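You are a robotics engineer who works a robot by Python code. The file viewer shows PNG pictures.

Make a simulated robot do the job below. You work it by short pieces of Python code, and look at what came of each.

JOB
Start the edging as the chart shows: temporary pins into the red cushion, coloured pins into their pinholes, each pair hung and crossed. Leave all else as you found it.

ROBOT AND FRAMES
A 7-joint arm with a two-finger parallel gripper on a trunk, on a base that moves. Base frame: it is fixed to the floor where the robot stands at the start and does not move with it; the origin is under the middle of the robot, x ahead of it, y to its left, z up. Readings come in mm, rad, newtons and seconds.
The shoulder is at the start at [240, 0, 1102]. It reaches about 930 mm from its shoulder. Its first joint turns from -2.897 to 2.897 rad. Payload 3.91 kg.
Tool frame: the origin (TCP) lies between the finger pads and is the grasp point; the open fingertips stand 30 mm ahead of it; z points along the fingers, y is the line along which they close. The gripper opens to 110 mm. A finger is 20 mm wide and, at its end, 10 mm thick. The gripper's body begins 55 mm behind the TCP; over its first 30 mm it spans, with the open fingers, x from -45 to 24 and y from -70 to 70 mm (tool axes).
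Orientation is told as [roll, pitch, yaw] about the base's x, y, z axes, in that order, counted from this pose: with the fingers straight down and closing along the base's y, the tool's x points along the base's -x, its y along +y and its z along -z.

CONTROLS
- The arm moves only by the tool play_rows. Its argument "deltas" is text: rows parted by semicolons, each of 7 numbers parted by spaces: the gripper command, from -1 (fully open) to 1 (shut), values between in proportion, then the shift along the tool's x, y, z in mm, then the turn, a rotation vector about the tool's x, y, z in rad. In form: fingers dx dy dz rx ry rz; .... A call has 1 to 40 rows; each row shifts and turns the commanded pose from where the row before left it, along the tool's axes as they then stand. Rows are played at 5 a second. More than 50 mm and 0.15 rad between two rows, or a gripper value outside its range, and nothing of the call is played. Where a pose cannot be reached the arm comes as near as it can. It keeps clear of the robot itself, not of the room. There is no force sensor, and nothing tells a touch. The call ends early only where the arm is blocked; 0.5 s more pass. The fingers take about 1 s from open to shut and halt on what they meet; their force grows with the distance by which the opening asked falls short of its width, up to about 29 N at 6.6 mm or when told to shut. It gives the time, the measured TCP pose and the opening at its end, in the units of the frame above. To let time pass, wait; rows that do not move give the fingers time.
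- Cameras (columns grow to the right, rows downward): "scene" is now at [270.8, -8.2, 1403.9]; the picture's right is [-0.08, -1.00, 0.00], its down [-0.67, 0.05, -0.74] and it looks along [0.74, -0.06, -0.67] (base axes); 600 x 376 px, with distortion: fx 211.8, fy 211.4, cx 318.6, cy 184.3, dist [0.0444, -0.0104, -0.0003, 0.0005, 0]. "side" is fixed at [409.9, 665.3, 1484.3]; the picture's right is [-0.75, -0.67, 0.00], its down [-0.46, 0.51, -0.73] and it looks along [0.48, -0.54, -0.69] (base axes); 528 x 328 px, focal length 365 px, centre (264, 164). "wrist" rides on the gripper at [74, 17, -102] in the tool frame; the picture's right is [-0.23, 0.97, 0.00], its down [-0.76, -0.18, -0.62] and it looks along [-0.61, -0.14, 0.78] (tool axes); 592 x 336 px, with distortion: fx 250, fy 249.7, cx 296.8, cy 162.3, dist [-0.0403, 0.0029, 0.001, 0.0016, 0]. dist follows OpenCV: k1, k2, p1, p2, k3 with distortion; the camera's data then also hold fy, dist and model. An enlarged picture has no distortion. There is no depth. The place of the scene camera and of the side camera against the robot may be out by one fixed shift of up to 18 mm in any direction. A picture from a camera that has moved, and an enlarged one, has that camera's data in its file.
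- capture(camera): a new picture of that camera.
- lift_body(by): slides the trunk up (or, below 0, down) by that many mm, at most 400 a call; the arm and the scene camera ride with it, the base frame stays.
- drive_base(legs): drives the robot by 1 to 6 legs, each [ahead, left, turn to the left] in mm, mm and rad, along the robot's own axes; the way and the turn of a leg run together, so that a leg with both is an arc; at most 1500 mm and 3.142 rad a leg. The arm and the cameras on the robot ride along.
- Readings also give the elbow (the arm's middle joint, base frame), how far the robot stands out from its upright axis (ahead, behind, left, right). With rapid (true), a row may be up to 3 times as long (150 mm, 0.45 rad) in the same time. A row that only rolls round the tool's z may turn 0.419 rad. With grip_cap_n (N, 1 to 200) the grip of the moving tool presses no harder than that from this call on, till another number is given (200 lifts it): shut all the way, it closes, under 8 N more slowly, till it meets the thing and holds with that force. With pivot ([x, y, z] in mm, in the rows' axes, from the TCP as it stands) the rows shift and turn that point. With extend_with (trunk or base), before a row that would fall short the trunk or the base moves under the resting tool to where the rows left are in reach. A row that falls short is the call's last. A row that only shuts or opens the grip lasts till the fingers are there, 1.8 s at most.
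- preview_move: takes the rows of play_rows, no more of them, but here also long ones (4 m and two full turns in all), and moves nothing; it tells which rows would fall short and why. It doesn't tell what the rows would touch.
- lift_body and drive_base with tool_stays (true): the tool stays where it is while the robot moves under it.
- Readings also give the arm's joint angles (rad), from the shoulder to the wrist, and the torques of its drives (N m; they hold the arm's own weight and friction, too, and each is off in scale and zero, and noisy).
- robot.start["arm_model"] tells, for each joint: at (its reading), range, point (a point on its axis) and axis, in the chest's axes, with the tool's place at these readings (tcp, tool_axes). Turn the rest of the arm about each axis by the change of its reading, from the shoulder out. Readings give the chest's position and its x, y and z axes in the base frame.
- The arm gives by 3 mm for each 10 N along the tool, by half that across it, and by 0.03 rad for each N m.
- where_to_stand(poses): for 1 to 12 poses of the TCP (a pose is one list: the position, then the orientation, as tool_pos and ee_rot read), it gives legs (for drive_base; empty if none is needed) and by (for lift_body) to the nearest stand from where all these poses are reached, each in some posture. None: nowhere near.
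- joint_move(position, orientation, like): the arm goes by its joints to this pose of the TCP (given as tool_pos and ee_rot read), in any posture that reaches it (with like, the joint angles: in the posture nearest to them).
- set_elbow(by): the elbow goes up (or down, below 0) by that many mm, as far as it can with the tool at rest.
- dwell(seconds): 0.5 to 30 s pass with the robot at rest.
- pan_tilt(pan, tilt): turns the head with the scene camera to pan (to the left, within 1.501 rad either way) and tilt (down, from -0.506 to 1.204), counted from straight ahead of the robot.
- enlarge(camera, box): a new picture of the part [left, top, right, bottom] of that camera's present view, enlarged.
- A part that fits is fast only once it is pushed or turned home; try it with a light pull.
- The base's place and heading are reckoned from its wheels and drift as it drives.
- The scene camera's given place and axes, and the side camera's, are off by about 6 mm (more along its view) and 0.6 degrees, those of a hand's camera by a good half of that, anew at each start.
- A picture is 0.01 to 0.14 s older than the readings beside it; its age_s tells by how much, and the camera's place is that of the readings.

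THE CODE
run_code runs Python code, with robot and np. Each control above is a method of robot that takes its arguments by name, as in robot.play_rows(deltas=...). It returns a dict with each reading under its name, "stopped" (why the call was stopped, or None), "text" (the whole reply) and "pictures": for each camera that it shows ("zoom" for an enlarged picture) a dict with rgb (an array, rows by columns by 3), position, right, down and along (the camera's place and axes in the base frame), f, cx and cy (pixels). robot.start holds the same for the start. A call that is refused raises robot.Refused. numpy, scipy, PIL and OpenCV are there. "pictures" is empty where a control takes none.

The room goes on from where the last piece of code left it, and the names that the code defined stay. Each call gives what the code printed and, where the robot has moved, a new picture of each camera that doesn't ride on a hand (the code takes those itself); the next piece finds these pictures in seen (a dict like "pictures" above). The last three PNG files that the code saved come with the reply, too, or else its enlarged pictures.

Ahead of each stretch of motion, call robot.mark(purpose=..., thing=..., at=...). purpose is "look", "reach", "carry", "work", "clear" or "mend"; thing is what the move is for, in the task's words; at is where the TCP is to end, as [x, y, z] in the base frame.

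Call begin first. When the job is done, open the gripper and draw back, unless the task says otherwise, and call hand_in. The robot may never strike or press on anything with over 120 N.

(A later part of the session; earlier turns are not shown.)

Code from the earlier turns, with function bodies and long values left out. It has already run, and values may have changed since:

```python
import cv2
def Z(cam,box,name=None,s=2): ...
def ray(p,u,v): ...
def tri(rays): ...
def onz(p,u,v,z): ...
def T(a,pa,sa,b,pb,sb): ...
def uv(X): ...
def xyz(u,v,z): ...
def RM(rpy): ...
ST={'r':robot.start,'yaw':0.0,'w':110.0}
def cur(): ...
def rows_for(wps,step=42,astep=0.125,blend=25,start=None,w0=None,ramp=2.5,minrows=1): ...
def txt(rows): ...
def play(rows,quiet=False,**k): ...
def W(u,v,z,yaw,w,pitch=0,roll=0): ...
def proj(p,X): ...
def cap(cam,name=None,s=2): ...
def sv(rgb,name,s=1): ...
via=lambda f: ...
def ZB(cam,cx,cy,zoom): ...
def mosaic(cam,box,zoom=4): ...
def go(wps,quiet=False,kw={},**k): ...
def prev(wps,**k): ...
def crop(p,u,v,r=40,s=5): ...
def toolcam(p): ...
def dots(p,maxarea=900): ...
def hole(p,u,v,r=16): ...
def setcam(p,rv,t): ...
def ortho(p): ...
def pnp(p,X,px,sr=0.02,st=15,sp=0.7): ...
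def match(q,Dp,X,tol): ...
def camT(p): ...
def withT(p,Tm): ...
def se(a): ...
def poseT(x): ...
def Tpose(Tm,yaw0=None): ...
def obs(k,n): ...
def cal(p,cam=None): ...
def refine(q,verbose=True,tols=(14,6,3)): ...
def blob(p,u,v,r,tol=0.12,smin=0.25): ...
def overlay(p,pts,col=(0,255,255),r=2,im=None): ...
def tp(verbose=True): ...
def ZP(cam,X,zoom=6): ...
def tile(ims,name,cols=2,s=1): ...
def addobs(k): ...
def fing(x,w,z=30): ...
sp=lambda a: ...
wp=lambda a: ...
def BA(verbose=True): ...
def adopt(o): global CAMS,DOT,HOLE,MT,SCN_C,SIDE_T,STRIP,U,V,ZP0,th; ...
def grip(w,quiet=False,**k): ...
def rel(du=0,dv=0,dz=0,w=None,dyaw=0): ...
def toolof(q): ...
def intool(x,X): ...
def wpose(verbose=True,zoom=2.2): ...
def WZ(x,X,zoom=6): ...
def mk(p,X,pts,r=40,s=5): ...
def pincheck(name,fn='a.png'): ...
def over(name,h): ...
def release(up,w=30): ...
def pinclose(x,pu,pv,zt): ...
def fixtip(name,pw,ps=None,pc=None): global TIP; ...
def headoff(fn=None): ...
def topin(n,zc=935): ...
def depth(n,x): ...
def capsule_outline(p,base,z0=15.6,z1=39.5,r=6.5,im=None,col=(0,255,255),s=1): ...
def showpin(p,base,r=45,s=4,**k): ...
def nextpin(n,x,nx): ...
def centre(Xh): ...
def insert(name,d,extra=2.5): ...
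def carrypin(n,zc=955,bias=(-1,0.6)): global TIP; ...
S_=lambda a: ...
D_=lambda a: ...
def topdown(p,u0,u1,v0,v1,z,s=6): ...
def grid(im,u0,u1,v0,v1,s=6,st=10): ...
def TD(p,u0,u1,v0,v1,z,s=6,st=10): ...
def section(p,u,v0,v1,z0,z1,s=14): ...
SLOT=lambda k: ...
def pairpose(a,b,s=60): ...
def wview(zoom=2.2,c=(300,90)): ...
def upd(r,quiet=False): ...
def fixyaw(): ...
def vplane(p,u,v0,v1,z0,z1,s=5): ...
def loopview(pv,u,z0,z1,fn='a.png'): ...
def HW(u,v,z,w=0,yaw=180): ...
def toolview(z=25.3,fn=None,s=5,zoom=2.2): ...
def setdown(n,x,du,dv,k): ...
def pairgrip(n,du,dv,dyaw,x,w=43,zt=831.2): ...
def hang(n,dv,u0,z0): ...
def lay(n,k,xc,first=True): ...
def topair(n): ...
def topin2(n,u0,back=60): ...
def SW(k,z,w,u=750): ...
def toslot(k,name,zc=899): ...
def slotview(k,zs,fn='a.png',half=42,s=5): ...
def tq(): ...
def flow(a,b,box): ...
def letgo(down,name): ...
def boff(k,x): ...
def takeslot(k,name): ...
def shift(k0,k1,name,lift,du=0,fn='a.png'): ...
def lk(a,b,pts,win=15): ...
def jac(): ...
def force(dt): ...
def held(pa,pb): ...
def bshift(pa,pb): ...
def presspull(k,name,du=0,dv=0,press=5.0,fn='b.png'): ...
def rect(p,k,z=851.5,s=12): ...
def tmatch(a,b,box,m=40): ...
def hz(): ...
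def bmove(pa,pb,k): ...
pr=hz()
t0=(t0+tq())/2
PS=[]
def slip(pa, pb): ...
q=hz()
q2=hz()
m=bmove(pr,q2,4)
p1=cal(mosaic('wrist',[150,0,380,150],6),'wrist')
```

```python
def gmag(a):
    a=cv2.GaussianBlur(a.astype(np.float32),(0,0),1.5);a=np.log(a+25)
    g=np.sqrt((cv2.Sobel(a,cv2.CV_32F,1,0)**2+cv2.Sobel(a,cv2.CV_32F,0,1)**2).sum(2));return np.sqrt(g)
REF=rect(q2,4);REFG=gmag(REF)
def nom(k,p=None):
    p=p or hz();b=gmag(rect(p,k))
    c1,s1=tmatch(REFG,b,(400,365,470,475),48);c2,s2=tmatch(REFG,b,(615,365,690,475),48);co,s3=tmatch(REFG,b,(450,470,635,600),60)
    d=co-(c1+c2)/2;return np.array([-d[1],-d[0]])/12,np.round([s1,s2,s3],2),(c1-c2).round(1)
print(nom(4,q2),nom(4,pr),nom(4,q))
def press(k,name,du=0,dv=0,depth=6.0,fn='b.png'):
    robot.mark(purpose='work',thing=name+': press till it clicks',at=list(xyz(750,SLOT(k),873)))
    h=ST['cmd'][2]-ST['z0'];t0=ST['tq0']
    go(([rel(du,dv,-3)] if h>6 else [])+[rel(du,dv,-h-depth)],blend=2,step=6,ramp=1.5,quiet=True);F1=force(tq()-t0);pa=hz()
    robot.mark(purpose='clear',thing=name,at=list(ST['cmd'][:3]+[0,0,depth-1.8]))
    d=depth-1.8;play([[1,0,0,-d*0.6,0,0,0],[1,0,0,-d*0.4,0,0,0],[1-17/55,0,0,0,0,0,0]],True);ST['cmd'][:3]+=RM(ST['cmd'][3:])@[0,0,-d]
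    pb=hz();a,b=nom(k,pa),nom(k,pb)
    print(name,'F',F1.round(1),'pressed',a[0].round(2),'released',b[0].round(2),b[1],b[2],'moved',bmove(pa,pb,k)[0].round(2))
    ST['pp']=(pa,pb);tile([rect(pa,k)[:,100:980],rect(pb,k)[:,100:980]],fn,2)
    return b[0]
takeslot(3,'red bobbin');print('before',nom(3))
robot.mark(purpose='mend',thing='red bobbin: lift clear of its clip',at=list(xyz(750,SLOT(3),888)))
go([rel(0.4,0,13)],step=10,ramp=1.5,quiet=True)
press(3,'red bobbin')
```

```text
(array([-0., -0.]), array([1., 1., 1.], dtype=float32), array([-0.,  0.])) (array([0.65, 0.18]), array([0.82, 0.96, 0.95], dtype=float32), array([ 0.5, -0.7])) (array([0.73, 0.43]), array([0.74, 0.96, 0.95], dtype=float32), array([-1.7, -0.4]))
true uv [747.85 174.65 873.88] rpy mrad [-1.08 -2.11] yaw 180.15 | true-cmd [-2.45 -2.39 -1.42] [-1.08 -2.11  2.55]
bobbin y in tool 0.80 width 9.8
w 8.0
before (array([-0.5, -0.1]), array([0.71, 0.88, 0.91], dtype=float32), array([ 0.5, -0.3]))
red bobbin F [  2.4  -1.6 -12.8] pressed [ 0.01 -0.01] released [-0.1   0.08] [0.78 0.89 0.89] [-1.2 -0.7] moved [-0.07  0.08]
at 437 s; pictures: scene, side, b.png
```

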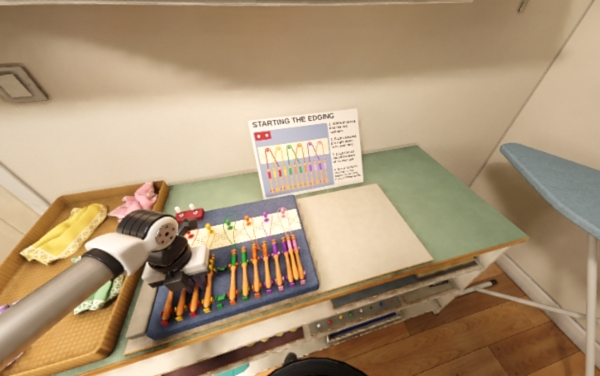

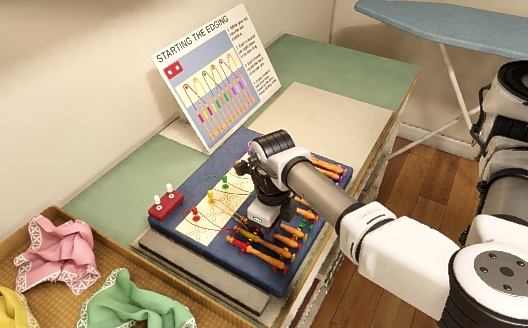

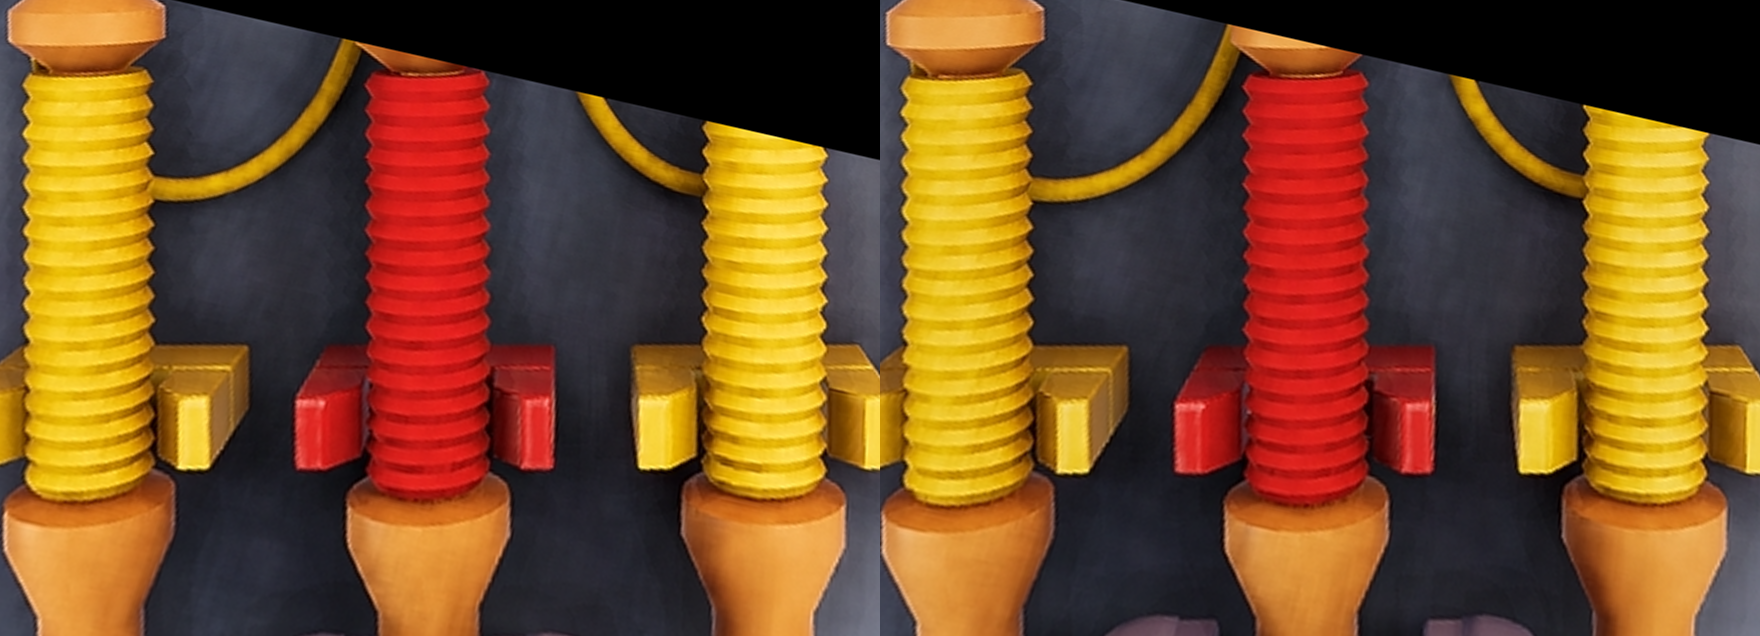

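```python
robot.mark(purpose='work',thing='red bobbin: light pull to check the clip',at=list(ST['cmd'][:3]+xyz(1.2,0,0)))
t0=tq();grip(0,True);pa=hz();print('closed',nom(3,pa)[0].round(2),force(tq()-t0).round(1))
go([rel(1.2,0,0)],quiet=True);pb=hz();print('pulled',nom(3,pb)[0].round(2),force(tq()-t0).round(1),'rise',round(slip(pa,pb),2))
robot.mark(purpose='clear',thing='red bobbin',at=list(ST['cmd'][:3]))
grip(17,True);pc=hz();print('open',nom(3,pc)[0].round(2),force(tq()-t0).round(1))
tile([rect(q,3)[:,300:780] for q in (pa,pb,pc)],'b.png',3)
```

```text
closed [-0.05  0.07] [-1.1 -1.3  1.4]
pulled [-0.04  0.06] [ 2.  -1.4  0.2] rise -0.03
open [-0.14  0.08] [-0.9 -0.3  0.7]
at 439 s; pictures: scene, side, b.png
```

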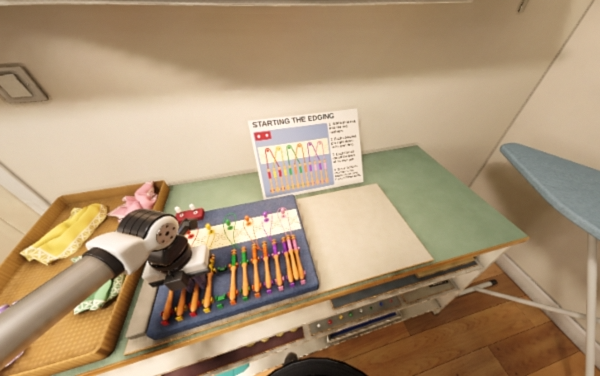

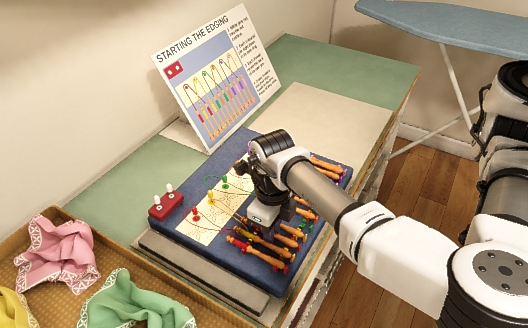

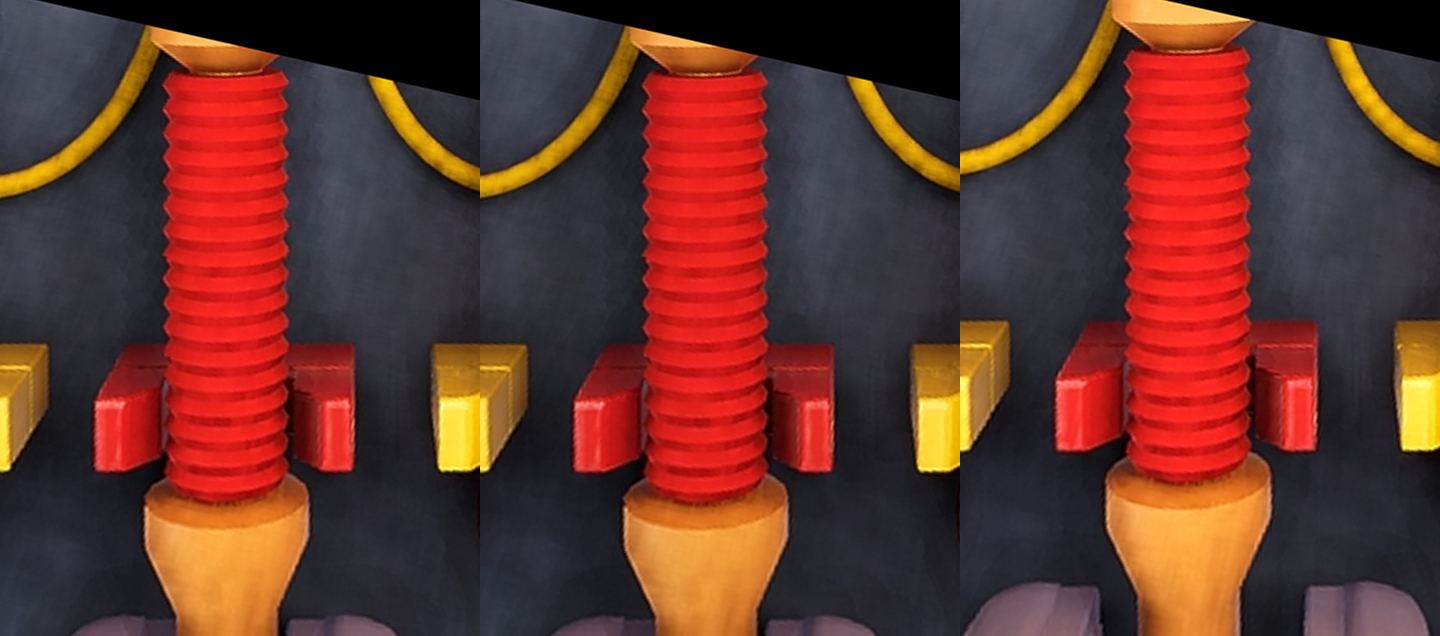

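```python
def axpull(k,name,du=1.2):
    robot.mark(purpose='work',thing=name+': light pull to check the clip',at=list(ST['cmd'][:3]+xyz(du,0,0)))
    t0=tq();pa=hz();a=nom(k,pa)[0]
    go([rel(du,0,0)],quiet=True);pb=hz();b=nom(k,pb)[0]
    print(name,'before',a.round(2),'pulled',b.round(2),'dF',force(tq()-t0).round(1));ST['pp']=(pa,pb)
    return abs(b[0]-a[0])<0.15
x=toslot(4,'yellow bobbin');print('open',nom(4)[0].round(2));y=boff(4,x)
if abs(y)>0.5: go([rel(0,-y,0,w=14)],ramp=0.5,quiet=True)
r=grip(0,True);ST['z0']=ST['cmd'][2];ST['tq0']=tq();print(r['grip_width'])
ok=axpull(4,'yellow bobbin',-1.2);print(ok)
tile([rect(q,4)[:,300:780] for q in ST['pp']],'b.png',2)
```

```text
true uv [749.02 144.01 874.74] rpy mrad [-2.3  -3.99] yaw 180.14 | true-cmd [-1.28 -5.   -0.56] [-2.3  -3.99  2.36]
open [0.03 0.01]
bobbin y in tool -1.05 width 9.4
7.9
yellow bobbin before [0.04 0.01] pulled [0.03 0.01] dF [-2.9 -0.4  1.5]
True
at 442 s; pictures: scene, side, b.png
```

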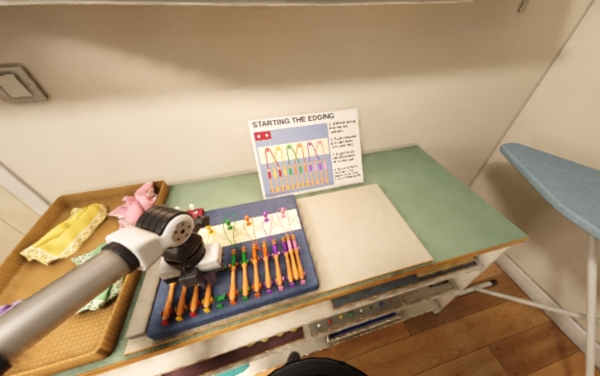

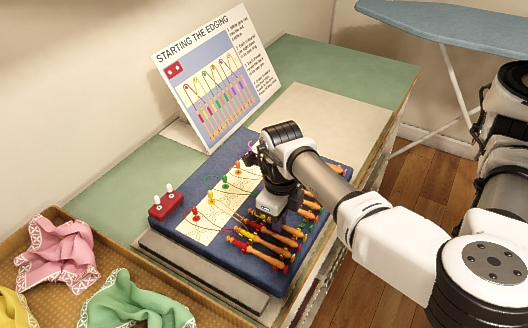

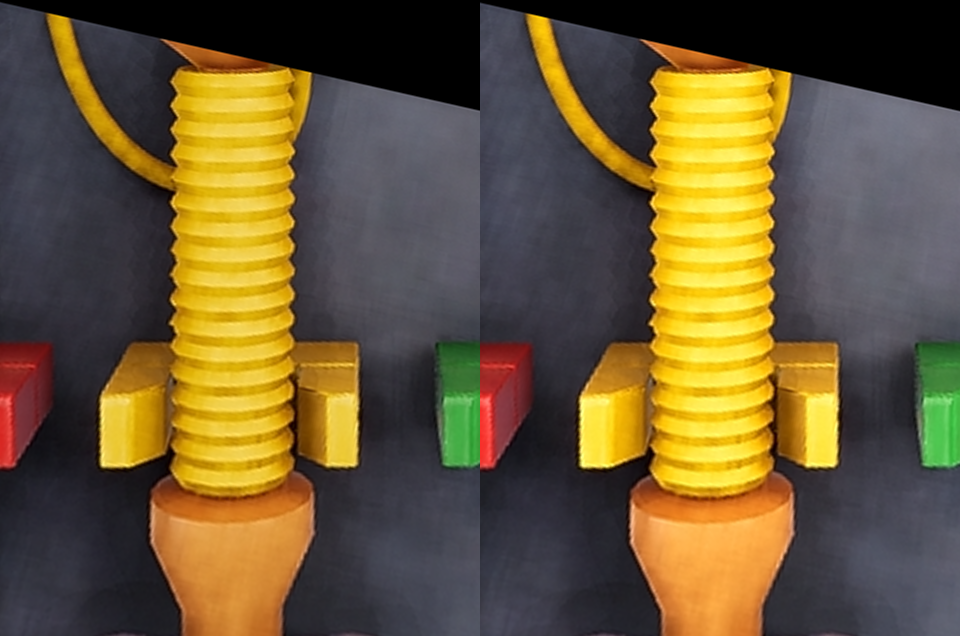

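```python
def hmove(pa,pb):
    # hand's own shift (u,v) from the static scene in raw pictures
    b=dict(pa);b['rgb']=pb['rgb'];k=int(round((230.9-uv(ST['cmd'][:3])[1]+2)/28.03))+1
    A,B=rect(pa,k),rect(b,k);d=(tmatch(A,B,(395,320,470,475))[0]+tmatch(A,B,(610,320,685,475))[0])/2
    return np.array([d[1],d[0]])/12
print('hand moved in pull',hmove(*ST['pp']).round(2))
robot.mark(purpose='clear',thing='yellow bobbin',at=list(ST['cmd'][:3]))
grip(17,True);q=hz();print('open',nom(4,q)[0].round(2),'hand moved on release',hmove(ST['pp'][1],q).round(2))
shift(6,5,'left green bobbin',12,du=0)
```

```text
hand moved in pull [-0.01  0.  ]
open [0.03 0.01] hand moved on release [-1.14  0.63]
true uv [749.05  91.75 875.88] rpy mrad [-3.65 -4.31] yaw 180.03 | true-cmd [-1.25 -1.2   0.58] [-3.65 -4.31  0.49]
bobbin y in tool 0.50 width 10.4
w 7.5
true uv [750.07 118.24 883.78] rpy mrad [-2.09 -5.93] yaw 180.14 | true-cmd [-0.23 -2.74 -1.52] [-2.09 -5.93  2.37]
at 447 s; pictures: scene, side, a.png
```

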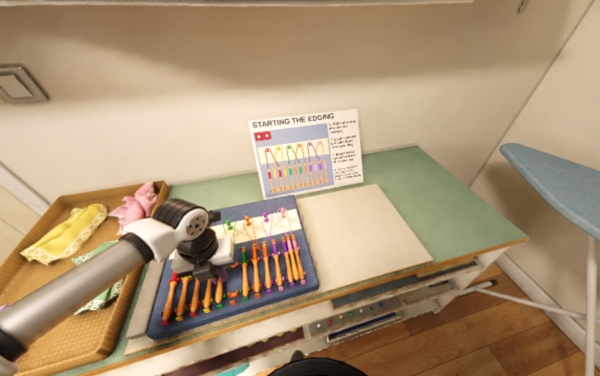

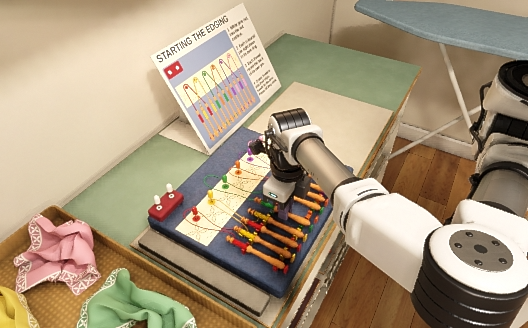

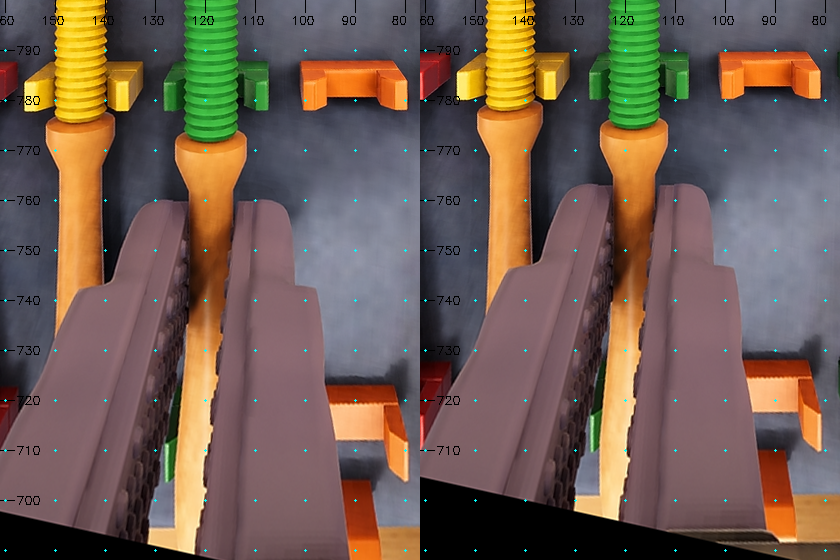

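```python
def press(k,name,du=0,dv=0,depth=6.0,fn='b.png',pull=1.2):
    robot.mark(purpose='work',thing=name+': press till it clicks',at=list(xyz(750,SLOT(k),873)))
    h=ST['cmd'][2]-ST['z0'];t0=ST['tq0']
    go(([rel(du,dv,-3)] if h>6 else [])+[rel(du,dv,-h-depth)],blend=2,step=6,ramp=1.5,quiet=True);F1=force(tq()-t0);pa=hz()
    robot.mark(purpose='work',thing=name+': light pull to check the clip',at=list(ST['cmd'][:3]+xyz(pull,0,depth-1.0)))
    d=depth-1.0;R=RM(ST['cmd'][3:]);rows=[[1,*(R.T@w),0,0,0] for w in (xyz(0,0,0.6*d),xyz(pull*0.3,0,0.4*d),xyz(pull*0.7,0,0))]
    play(rows,True);ST['cmd'][:3]+=xyz(pull,0,d);F2=force(tq()-t0);pb=hz()
    a,b=nom(k,pa)[0],nom(k,pb)[0];print(name,'F',F1.round(1),'pressed',a.round(2),'| F',F2.round(1),'pulled',b.round(2))
    ST['pp']=[pa,pb]
    if abs(b[0]-a[0])>0.3 and abs(b[0])>0.25: print('NOT HELD');tile([rect(q,k)[:,200:880] for q in ST['pp']],fn,2);return False
    robot.mark(purpose='clear',thing=name,at=list(ST['cmd'][:3]))
    grip(17,True);pc=hz();c=nom(k,pc);ST['pp'].append(pc);hm=hmove(pb,pc)
    print('released',c[0].round(2),c[1],c[2],'hand sprang',hm.round(2))
    tile([rect(q,k)[:,240:840] for q in ST['pp']],fn,3)
    return np.abs(c[0]).max()<0.22
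print(press(5,'left green bobbin',du=0,dv=-0.4))
```

```text
left green bobbin F [  0.8   0.1 -15.6] pressed [0.09 0.02] | F [ 1.5 -1.   0.3] pulled [0.09 0.03]
released [0.06 0.05] [0.86 0.91 0.9 ] [ 2.7 -0.7] hand sprang [ 0.46 -0.28]
True
at 450 s; pictures: scene, side, b.png
```

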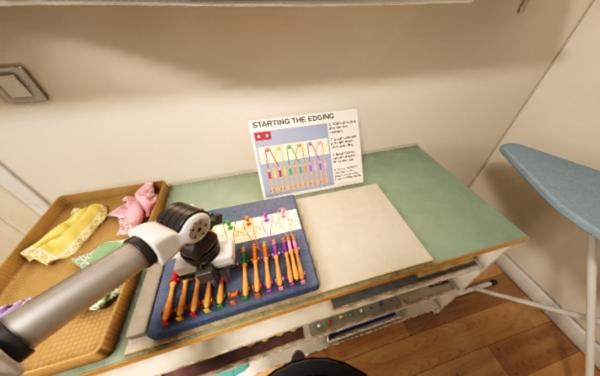

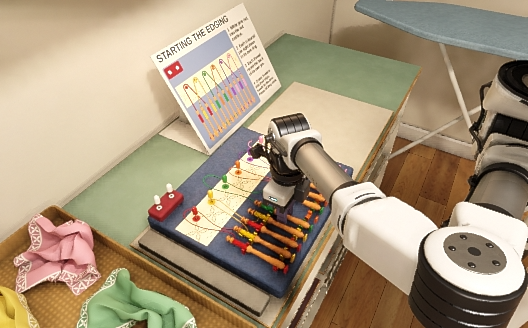

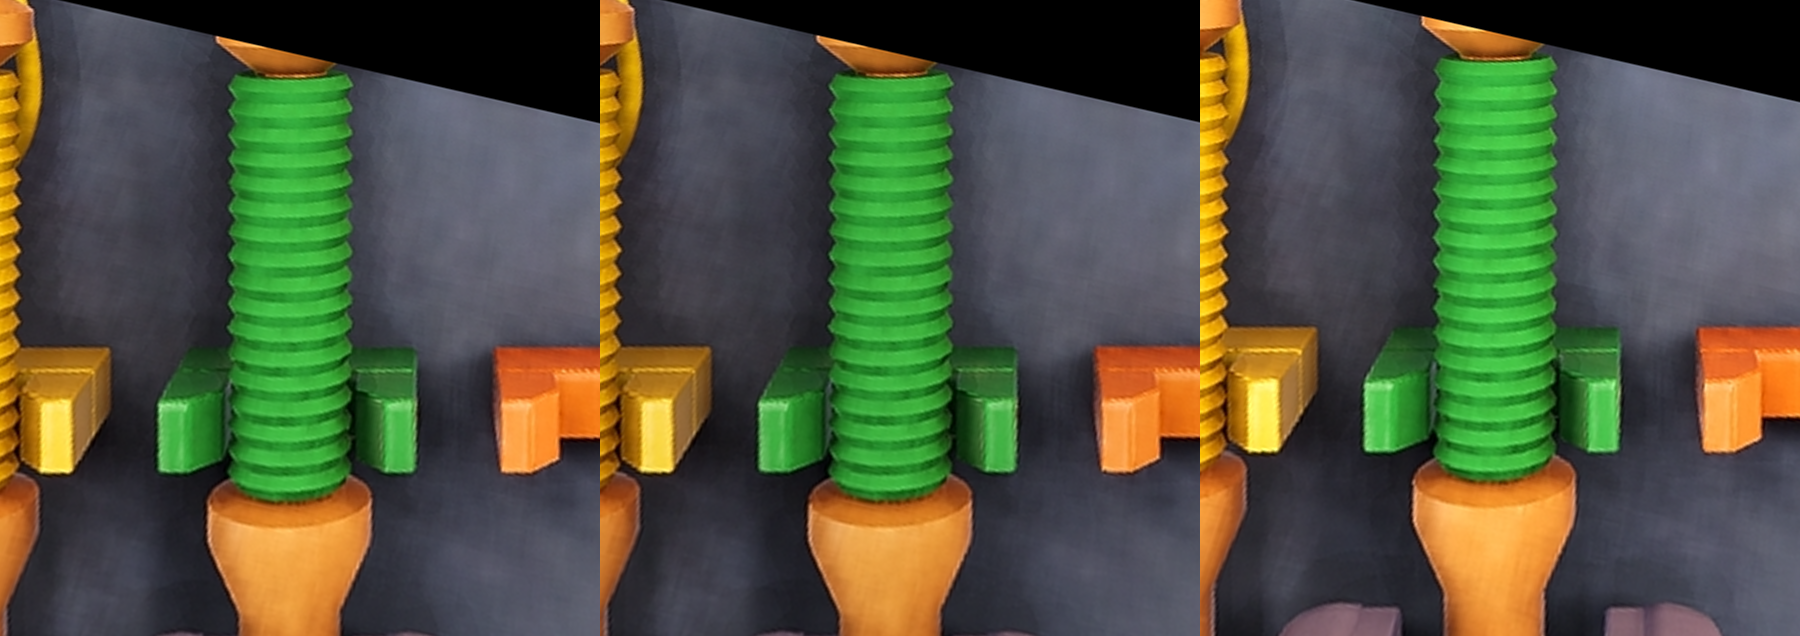

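```python
def takeslot(k,name):
    x=toslot(k,name);y=boff(k,x);assert abs(y)<3.6
    print('as it lies',nom(k)[0].round(2))
    if abs(y)>0.5: go([rel(0,-y,0,w=14)],ramp=0.5,quiet=True)
    r=grip(0,True);print('w',r['grip_width']);assert 7<r['grip_width']<9.5
    ST['z0']=ST['cmd'][2];ST['tq0']=tq();ST['off']=nom(k)[0];print('gripped',ST['off'].round(2))
takeslot(7,'right green bobbin')
sv(rect(hz(),7),'a.png')
if np.abs(ST['off']).max()<1.3: print(press(7,'right green bobbin'))
```

```text
true uv [749.17  61.55 875.28] rpy mrad [-0.89 -2.18] yaw 179.99 | true-cmd [-1.13 -3.37 -0.02] [-0.89 -2.18 -0.18]
bobbin y in tool -0.75 width 9.1
as it lies [0.42 0.06]
w 8.2
gripped [0.34 0.31]
right green bobbin F [ -1.   -0.2 -16.9] pressed [0.44 0.26] | F [ 0.9 -0.7 -4.2] pulled [0.27 0.27]
released [0.73 0.26] [0.68 0.93 0.93] [-3.8  0. ] hand sprang [ 1.48 -0.36]
False
at 456 s; pictures: scene, side, a.png, b.png
```

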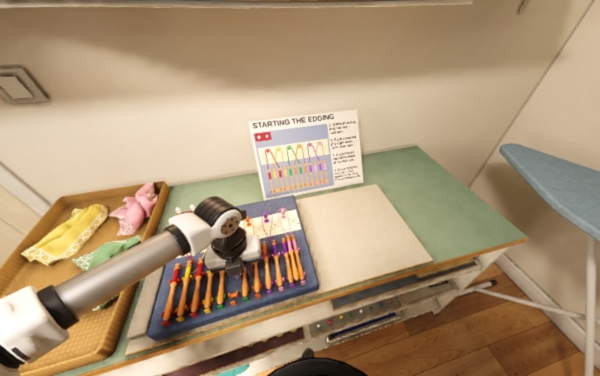

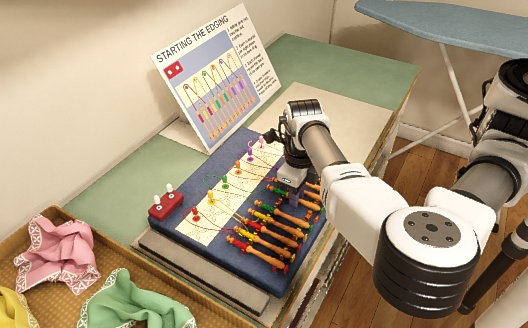

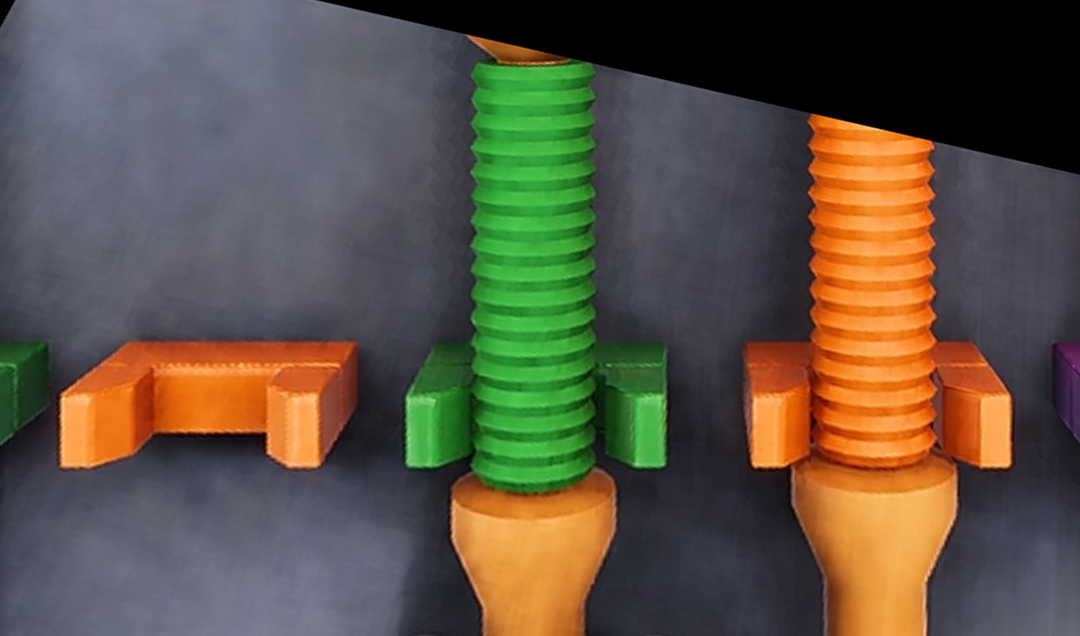

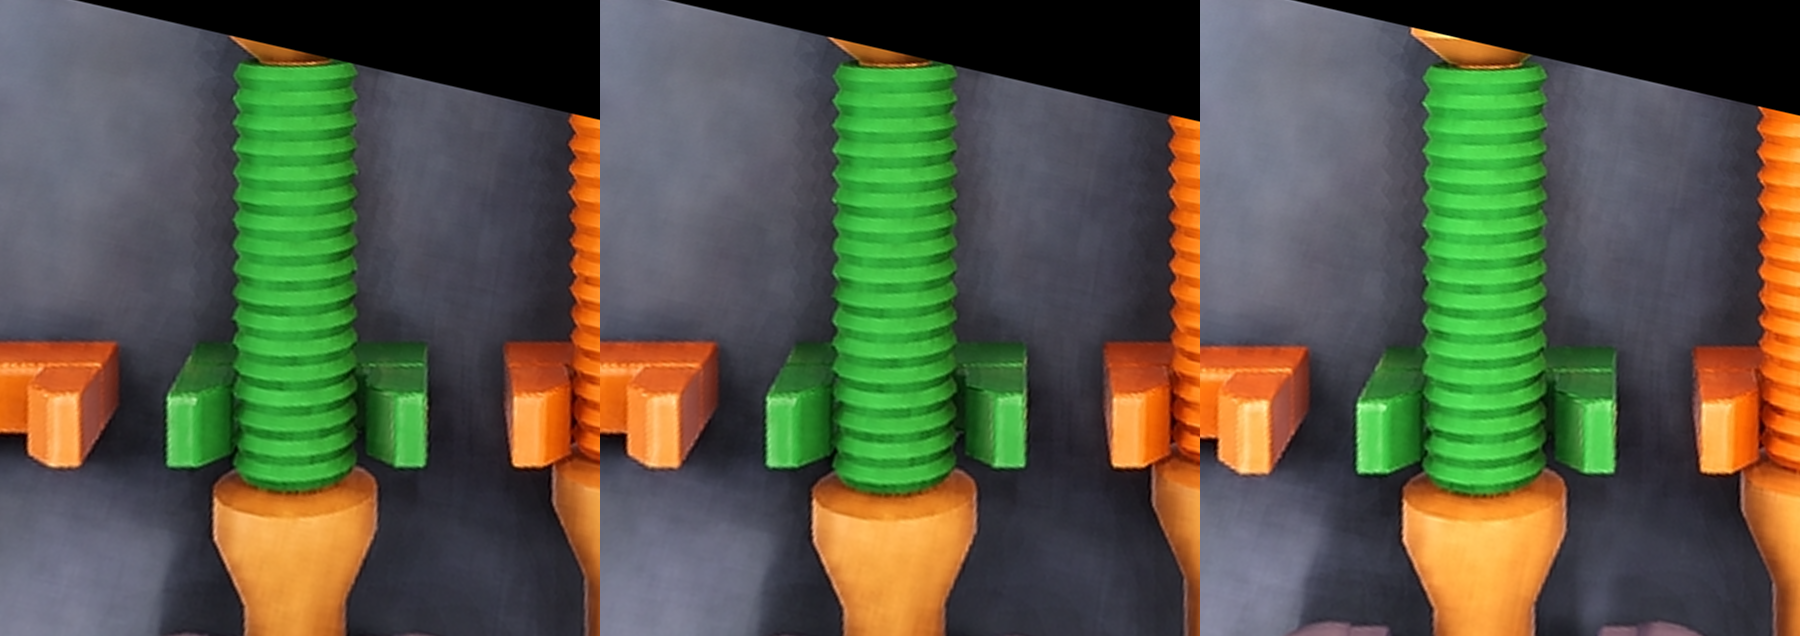

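```python
def relift(k,name,reclose=True):
    robot.mark(purpose='mend',thing=name+': lift clear of its clip',at=list(xyz(750,SLOT(k),888)))
    if reclose:
        r=grip(0,True);ST['z0']=ST['cmd'][2];ST['tq0']=tq()
    o=nom(k)[0];print('gripped',o.round(2))
    go([rel(-o[0]-0.3,-o[1],ST['z0']+13-ST['cmd'][2])],step=10,ramp=1.5,quiet=True)
relift(7,'right green bobbin')
print(press(7,'right green bobbin'))
```

```text
gripped [0.04 0.01]
right green bobbin F [  0.6  -3.6 -15.6] pressed [0.18 0.23] | F [ 2.8 -2.2 -3.5] pulled [0.15 0.24]
released [-0.09  0.01] [0.87 0.93 0.91] [-0.5 -1. ] hand sprang [1.93 0.5 ]
True
at 460 s; pictures: scene, side, b.png
```

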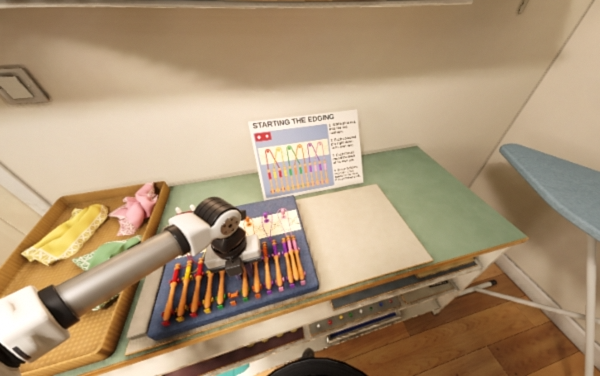

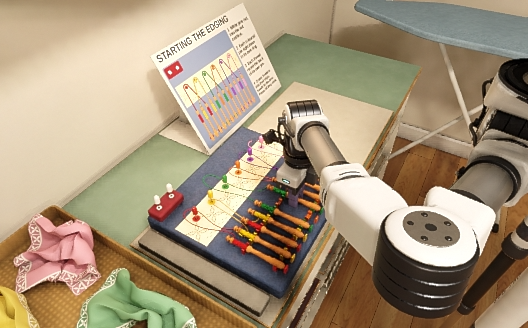

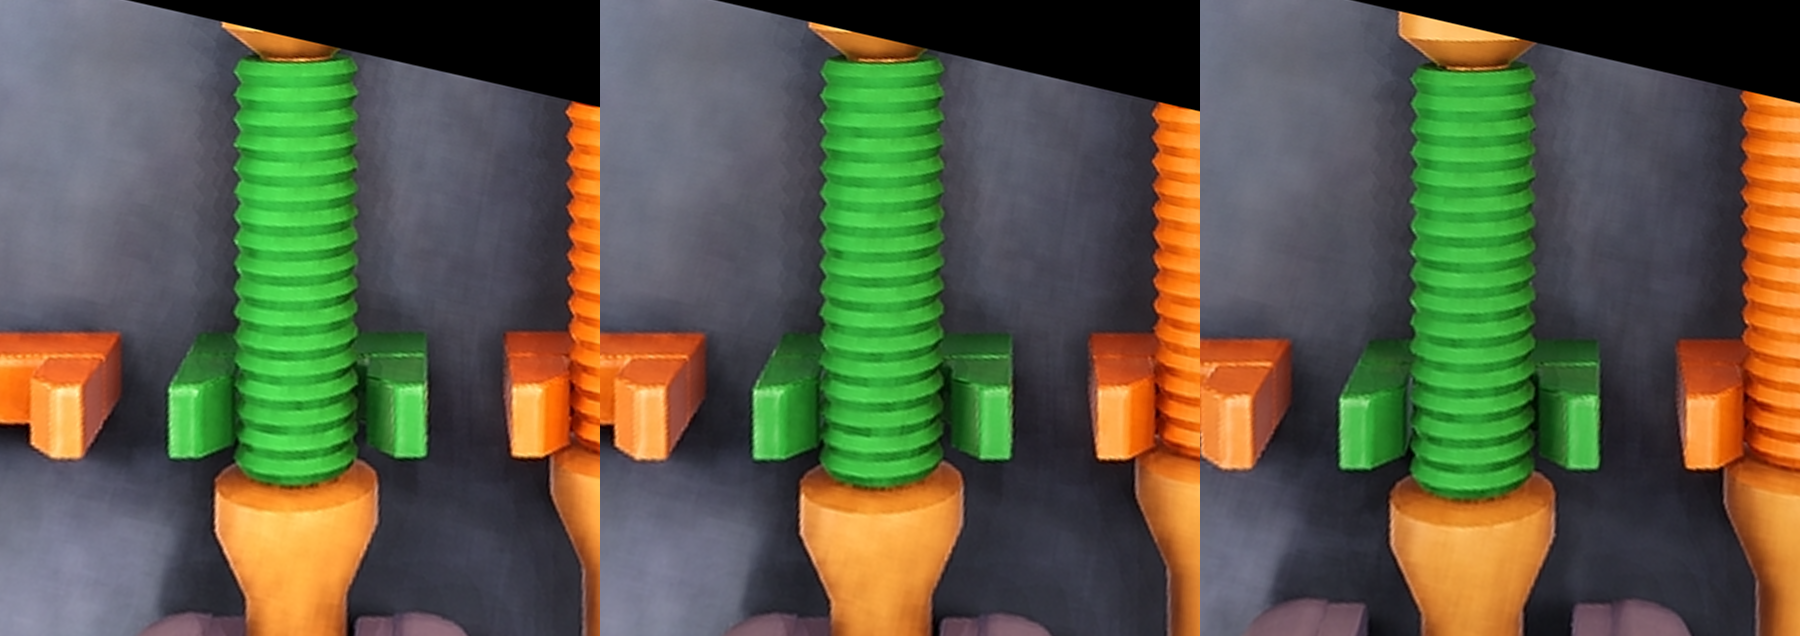

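```python
import time
print(nom(7)[0].round(2))
ps=ZP('side',xyz(880,60,842),5);pc=ZP('scene',xyz(880,30,842),5)
tile([TD(ps,790,990,-110,160,841,3.5,20),TD(pc,790,990,-110,160,841,3.5,20)],'a.png',2)
tile([ps,pc],'b.png',2,1.6)
```

```text
[-0.09  0.01]
at 460 s; pictures: a.png, b.png
```

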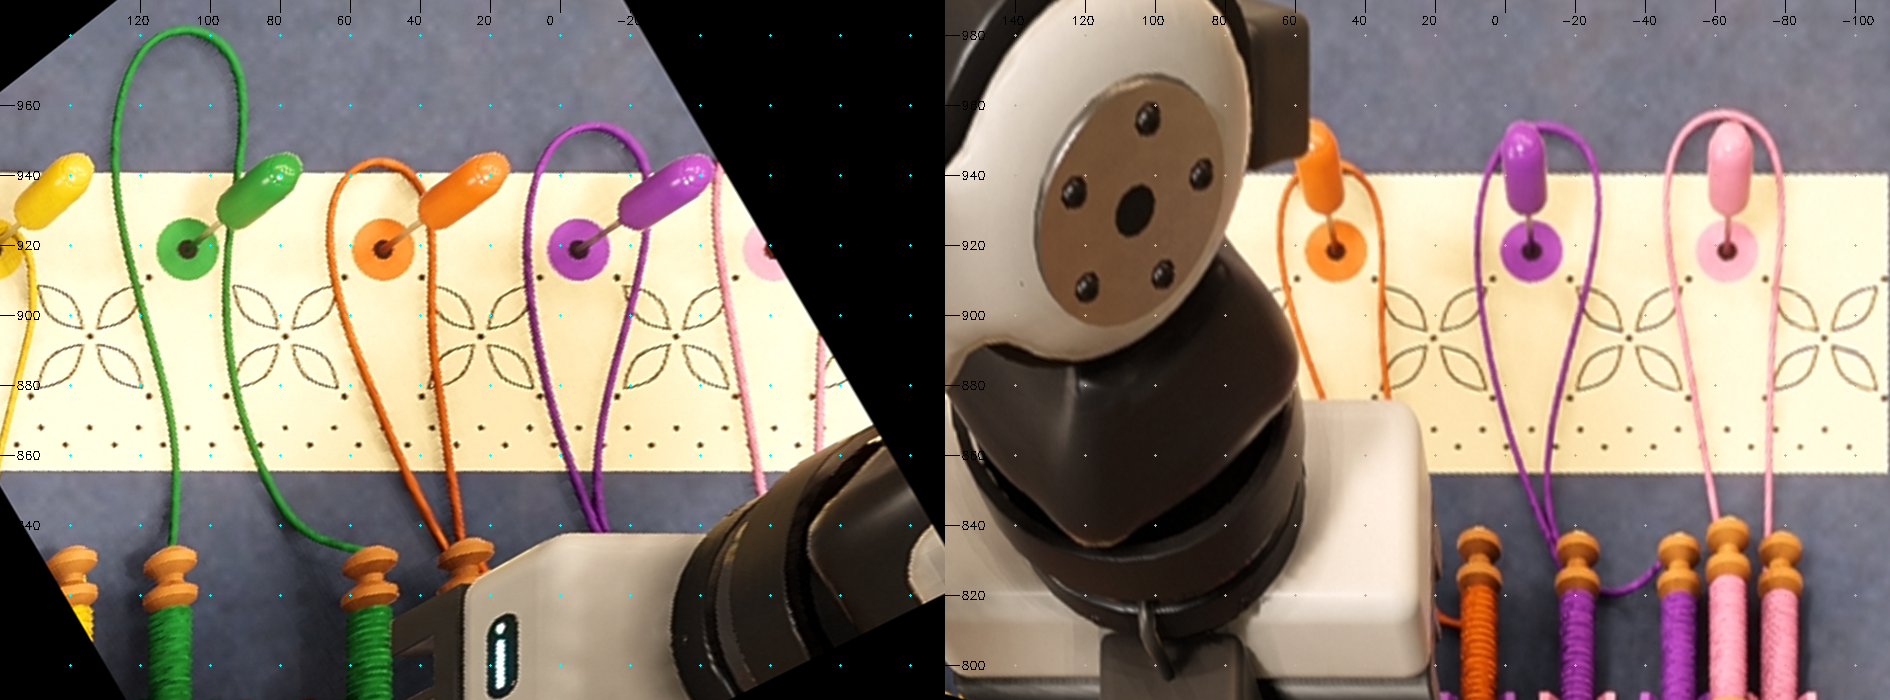

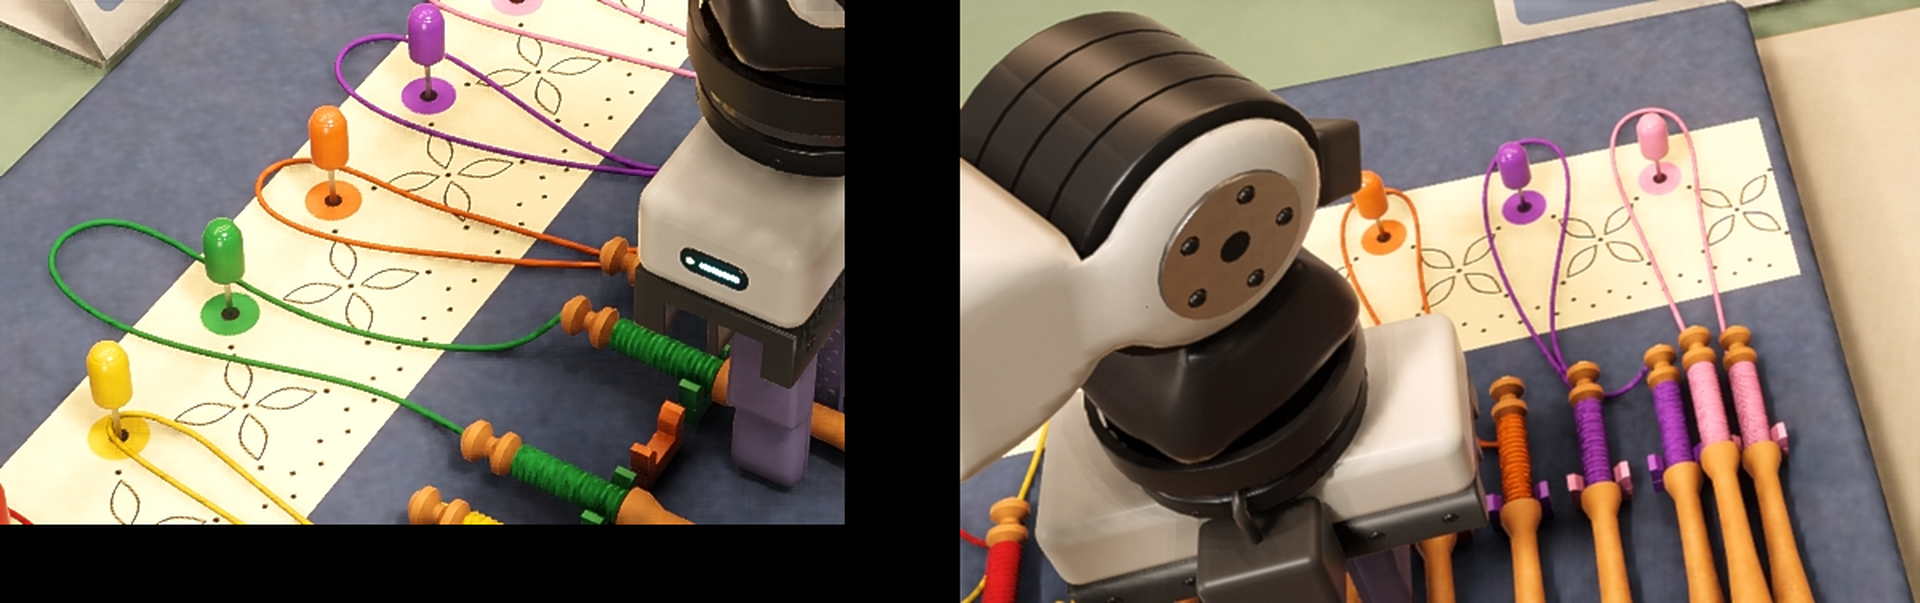

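```python
def shift(k0,k1,name,lift,fn='a.png'):
    takeslot(k0,name);o=ST['off']
    if abs(o[0])>3.2: print('odd offset');return
    robot.mark(purpose='carry',thing=name+' to its clip',at=list(xyz(750,SLOT(k1),875)))
    d=SLOT(k1)-SLOT(k0)-o[1];du=-o[0]-0.1
    if lift>20: go([rel(0,0,lift),rel(du,d,lift),rel(du,d,11)],blend=25,step=24,ramp=2,quiet=True)
    else: go([rel(0,0,lift),rel(du,d,lift),rel(du,d,10)],blend=[4,3],step=12,ramp=1.5,quiet=True)
    x=tp();slotview(k1,[854,851.2+ST['cmd'][2]-ST['z0']],fn,s=7)
shift(8,6,'left orange bobbin',55)
ps=ZP('side',xyz(860,70,845),6);pc=ZP('scene',xyz(870,50,845),6);tile([ps,pc],'b.png',2,1.6)
```

```text
true uv [749.83  34.12 875.18] rpy mrad [-0.64 -3.62] yaw 179.99 | true-cmd [-0.47 -2.77 -0.12] [-0.64 -3.62 -0.12]
bobbin y in tool -1.10 width 8.4
as it lies [2.51 0.29]
w 7.8
gripped [2.54 0.42]
true uv [746.78  90.81 886.16] rpy mrad [-0.83 -3.36] yaw 180.03 | true-cmd [-0.89 -2.81 -0.14] [-0.83 -3.36  0.52]
at 465 s; pictures: scene, side, a.png, b.png
```

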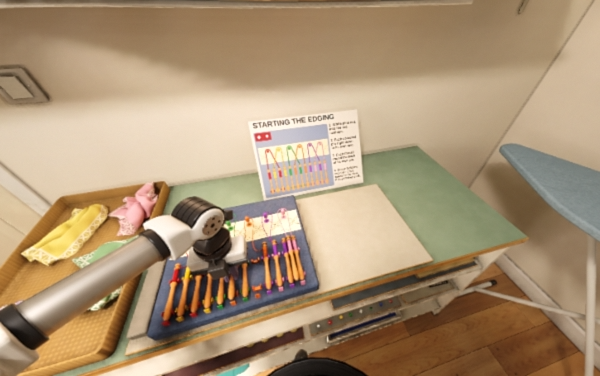

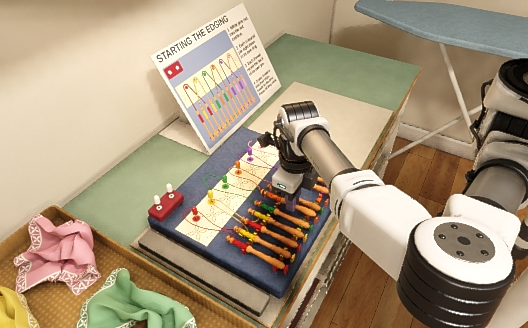

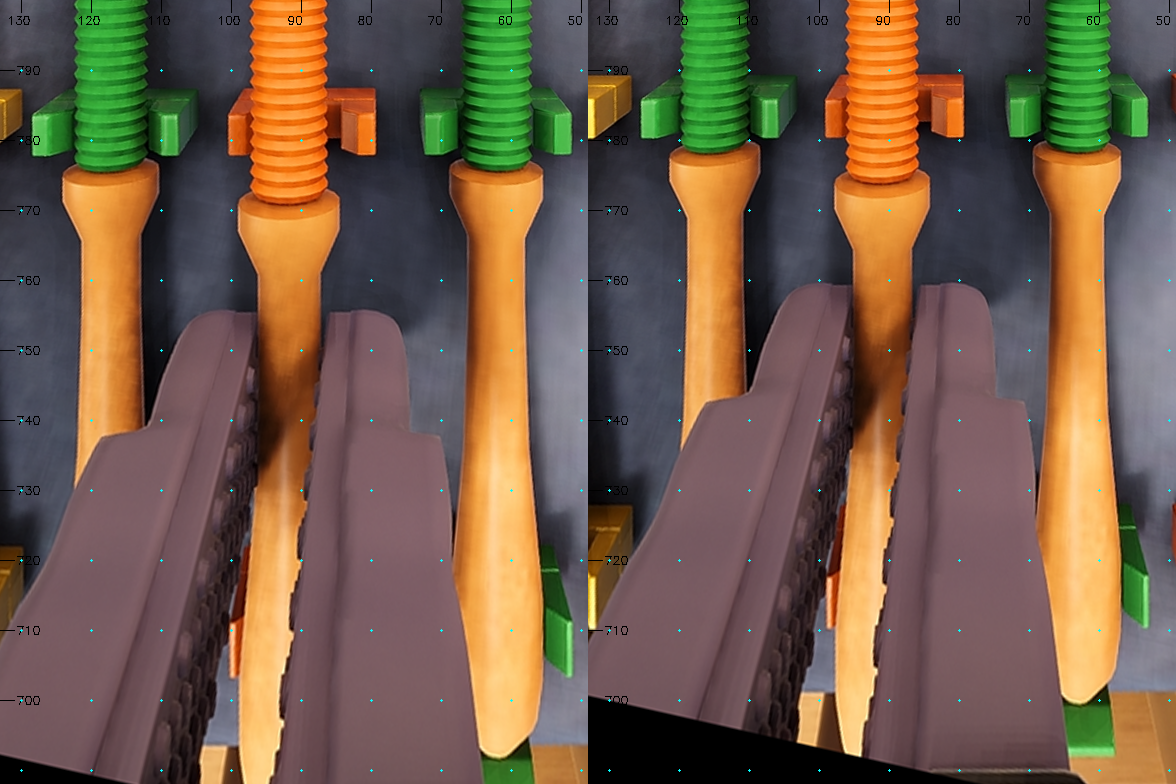

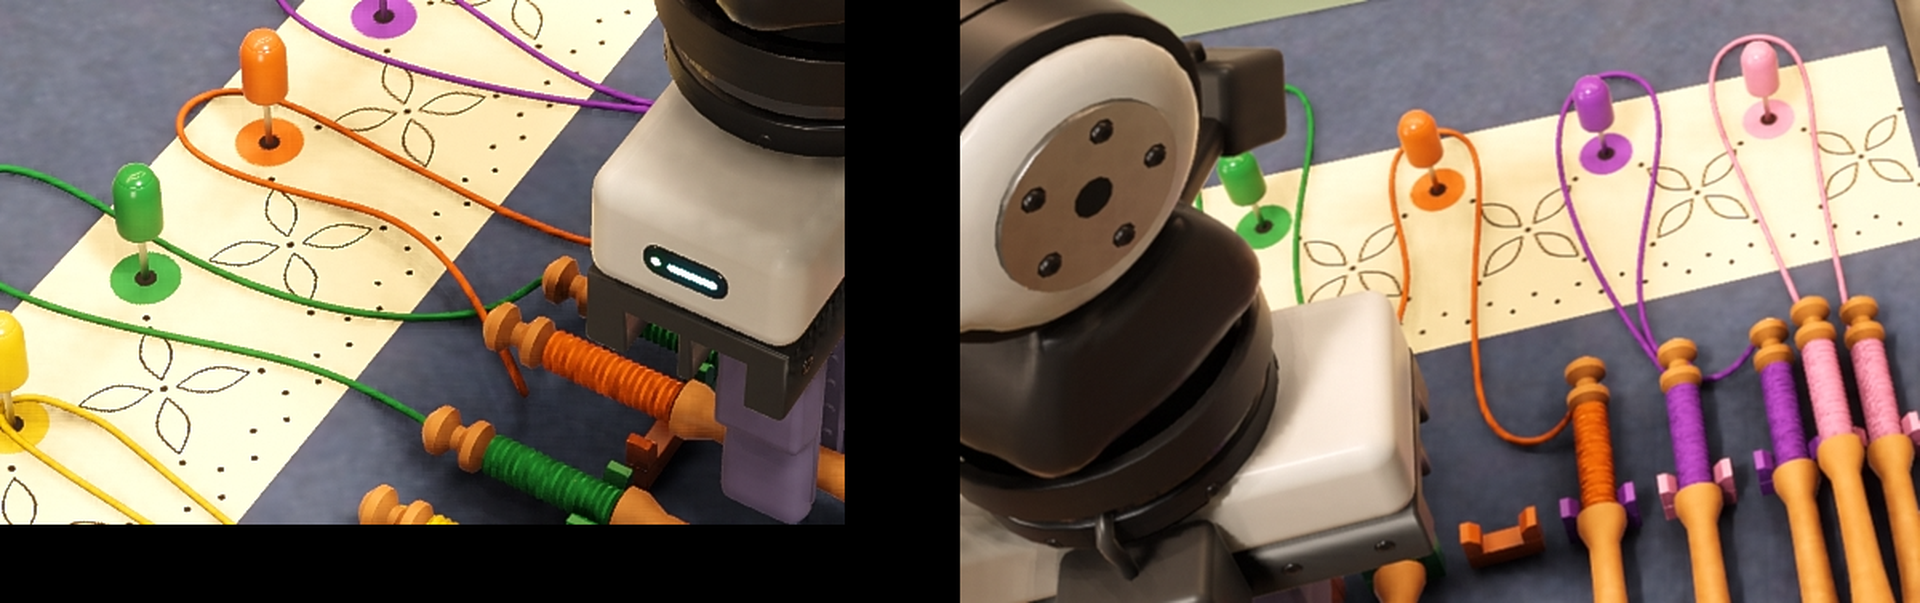

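```python
def press(k,name,du=0,dv=0,depth=6.0,fn='b.png',pull=1.2):
    robot.mark(purpose='work',thing=name+': press till it clicks',at=list(xyz(750,SLOT(k),873)))
    h=ST['cmd'][2]-ST['z0'];t0=ST['tq0']
    go(([rel(du,dv,-3)] if h>6 else [])+[rel(du,dv,-h-depth)],blend=2,step=6,ramp=1.5,quiet=True);F1=force(tq()-t0);pa=hz()
    robot.mark(purpose='work',thing=name+': light pull to check the clip',at=list(ST['cmd'][:3]+xyz(pull,0,depth-1.0)))
    d=depth-1.0;R=RM(ST['cmd'][3:]);rows=[[1,*(R.T@w),0,0,0] for w in (xyz(0,0,0.6*d),xyz(pull*0.3,0,0.4*d),xyz(pull*0.7,0,0))]
    play(rows,True);ST['cmd'][:3]+=xyz(pull,0,d);F2=force(tq()-t0);pb=hz()
    a,b=nom(k,pa)[0],nom(k,pb)[0];print(name,'F',F1.round(1),'pressed',a.round(2),'| F',F2.round(1),'pulled',b.round(2))
    ST['pp']=[pa,pb]
    if b[0]-a[0]>0.4 and abs(b[0])>0.25: print('NOT HELD');tile([rect(q,k)[:,200:880] for q in ST['pp']],fn,2);return False
    robot.mark(purpose='clear',thing=name,at=list(ST['cmd'][:3]))
    grip(17,True);c0=nom(k)[0];time.sleep(0.7);pc=hz();c=nom(k,pc);ST['pp'].append(pc);hm=hmove(pb,pc)
    print('released',c0.round(2),c[0].round(2),c[1],c[2],'hand sprang',hm.round(2))
    tile([rect(q,k)[:,240:840] for q in ST['pp']],fn,3)
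    return np.abs(c[0]).max()<0.22
print(press(6,'left orange bobbin',du=0.3,dv=-1.0))
```

```text
left orange bobbin F [  2.1  -1.2 -17.8] pressed [0.04 0.05] | F [ 1.6 -0.8 -6.7] pulled [0.11 0.04]
released [0.01 0.06] [0.01 0.05] [0.94 0.95 0.93] [-0.8 -0.2] hand sprang [ 1.75 -0.55]
True
at 468 s; pictures: scene, side, b.png
```

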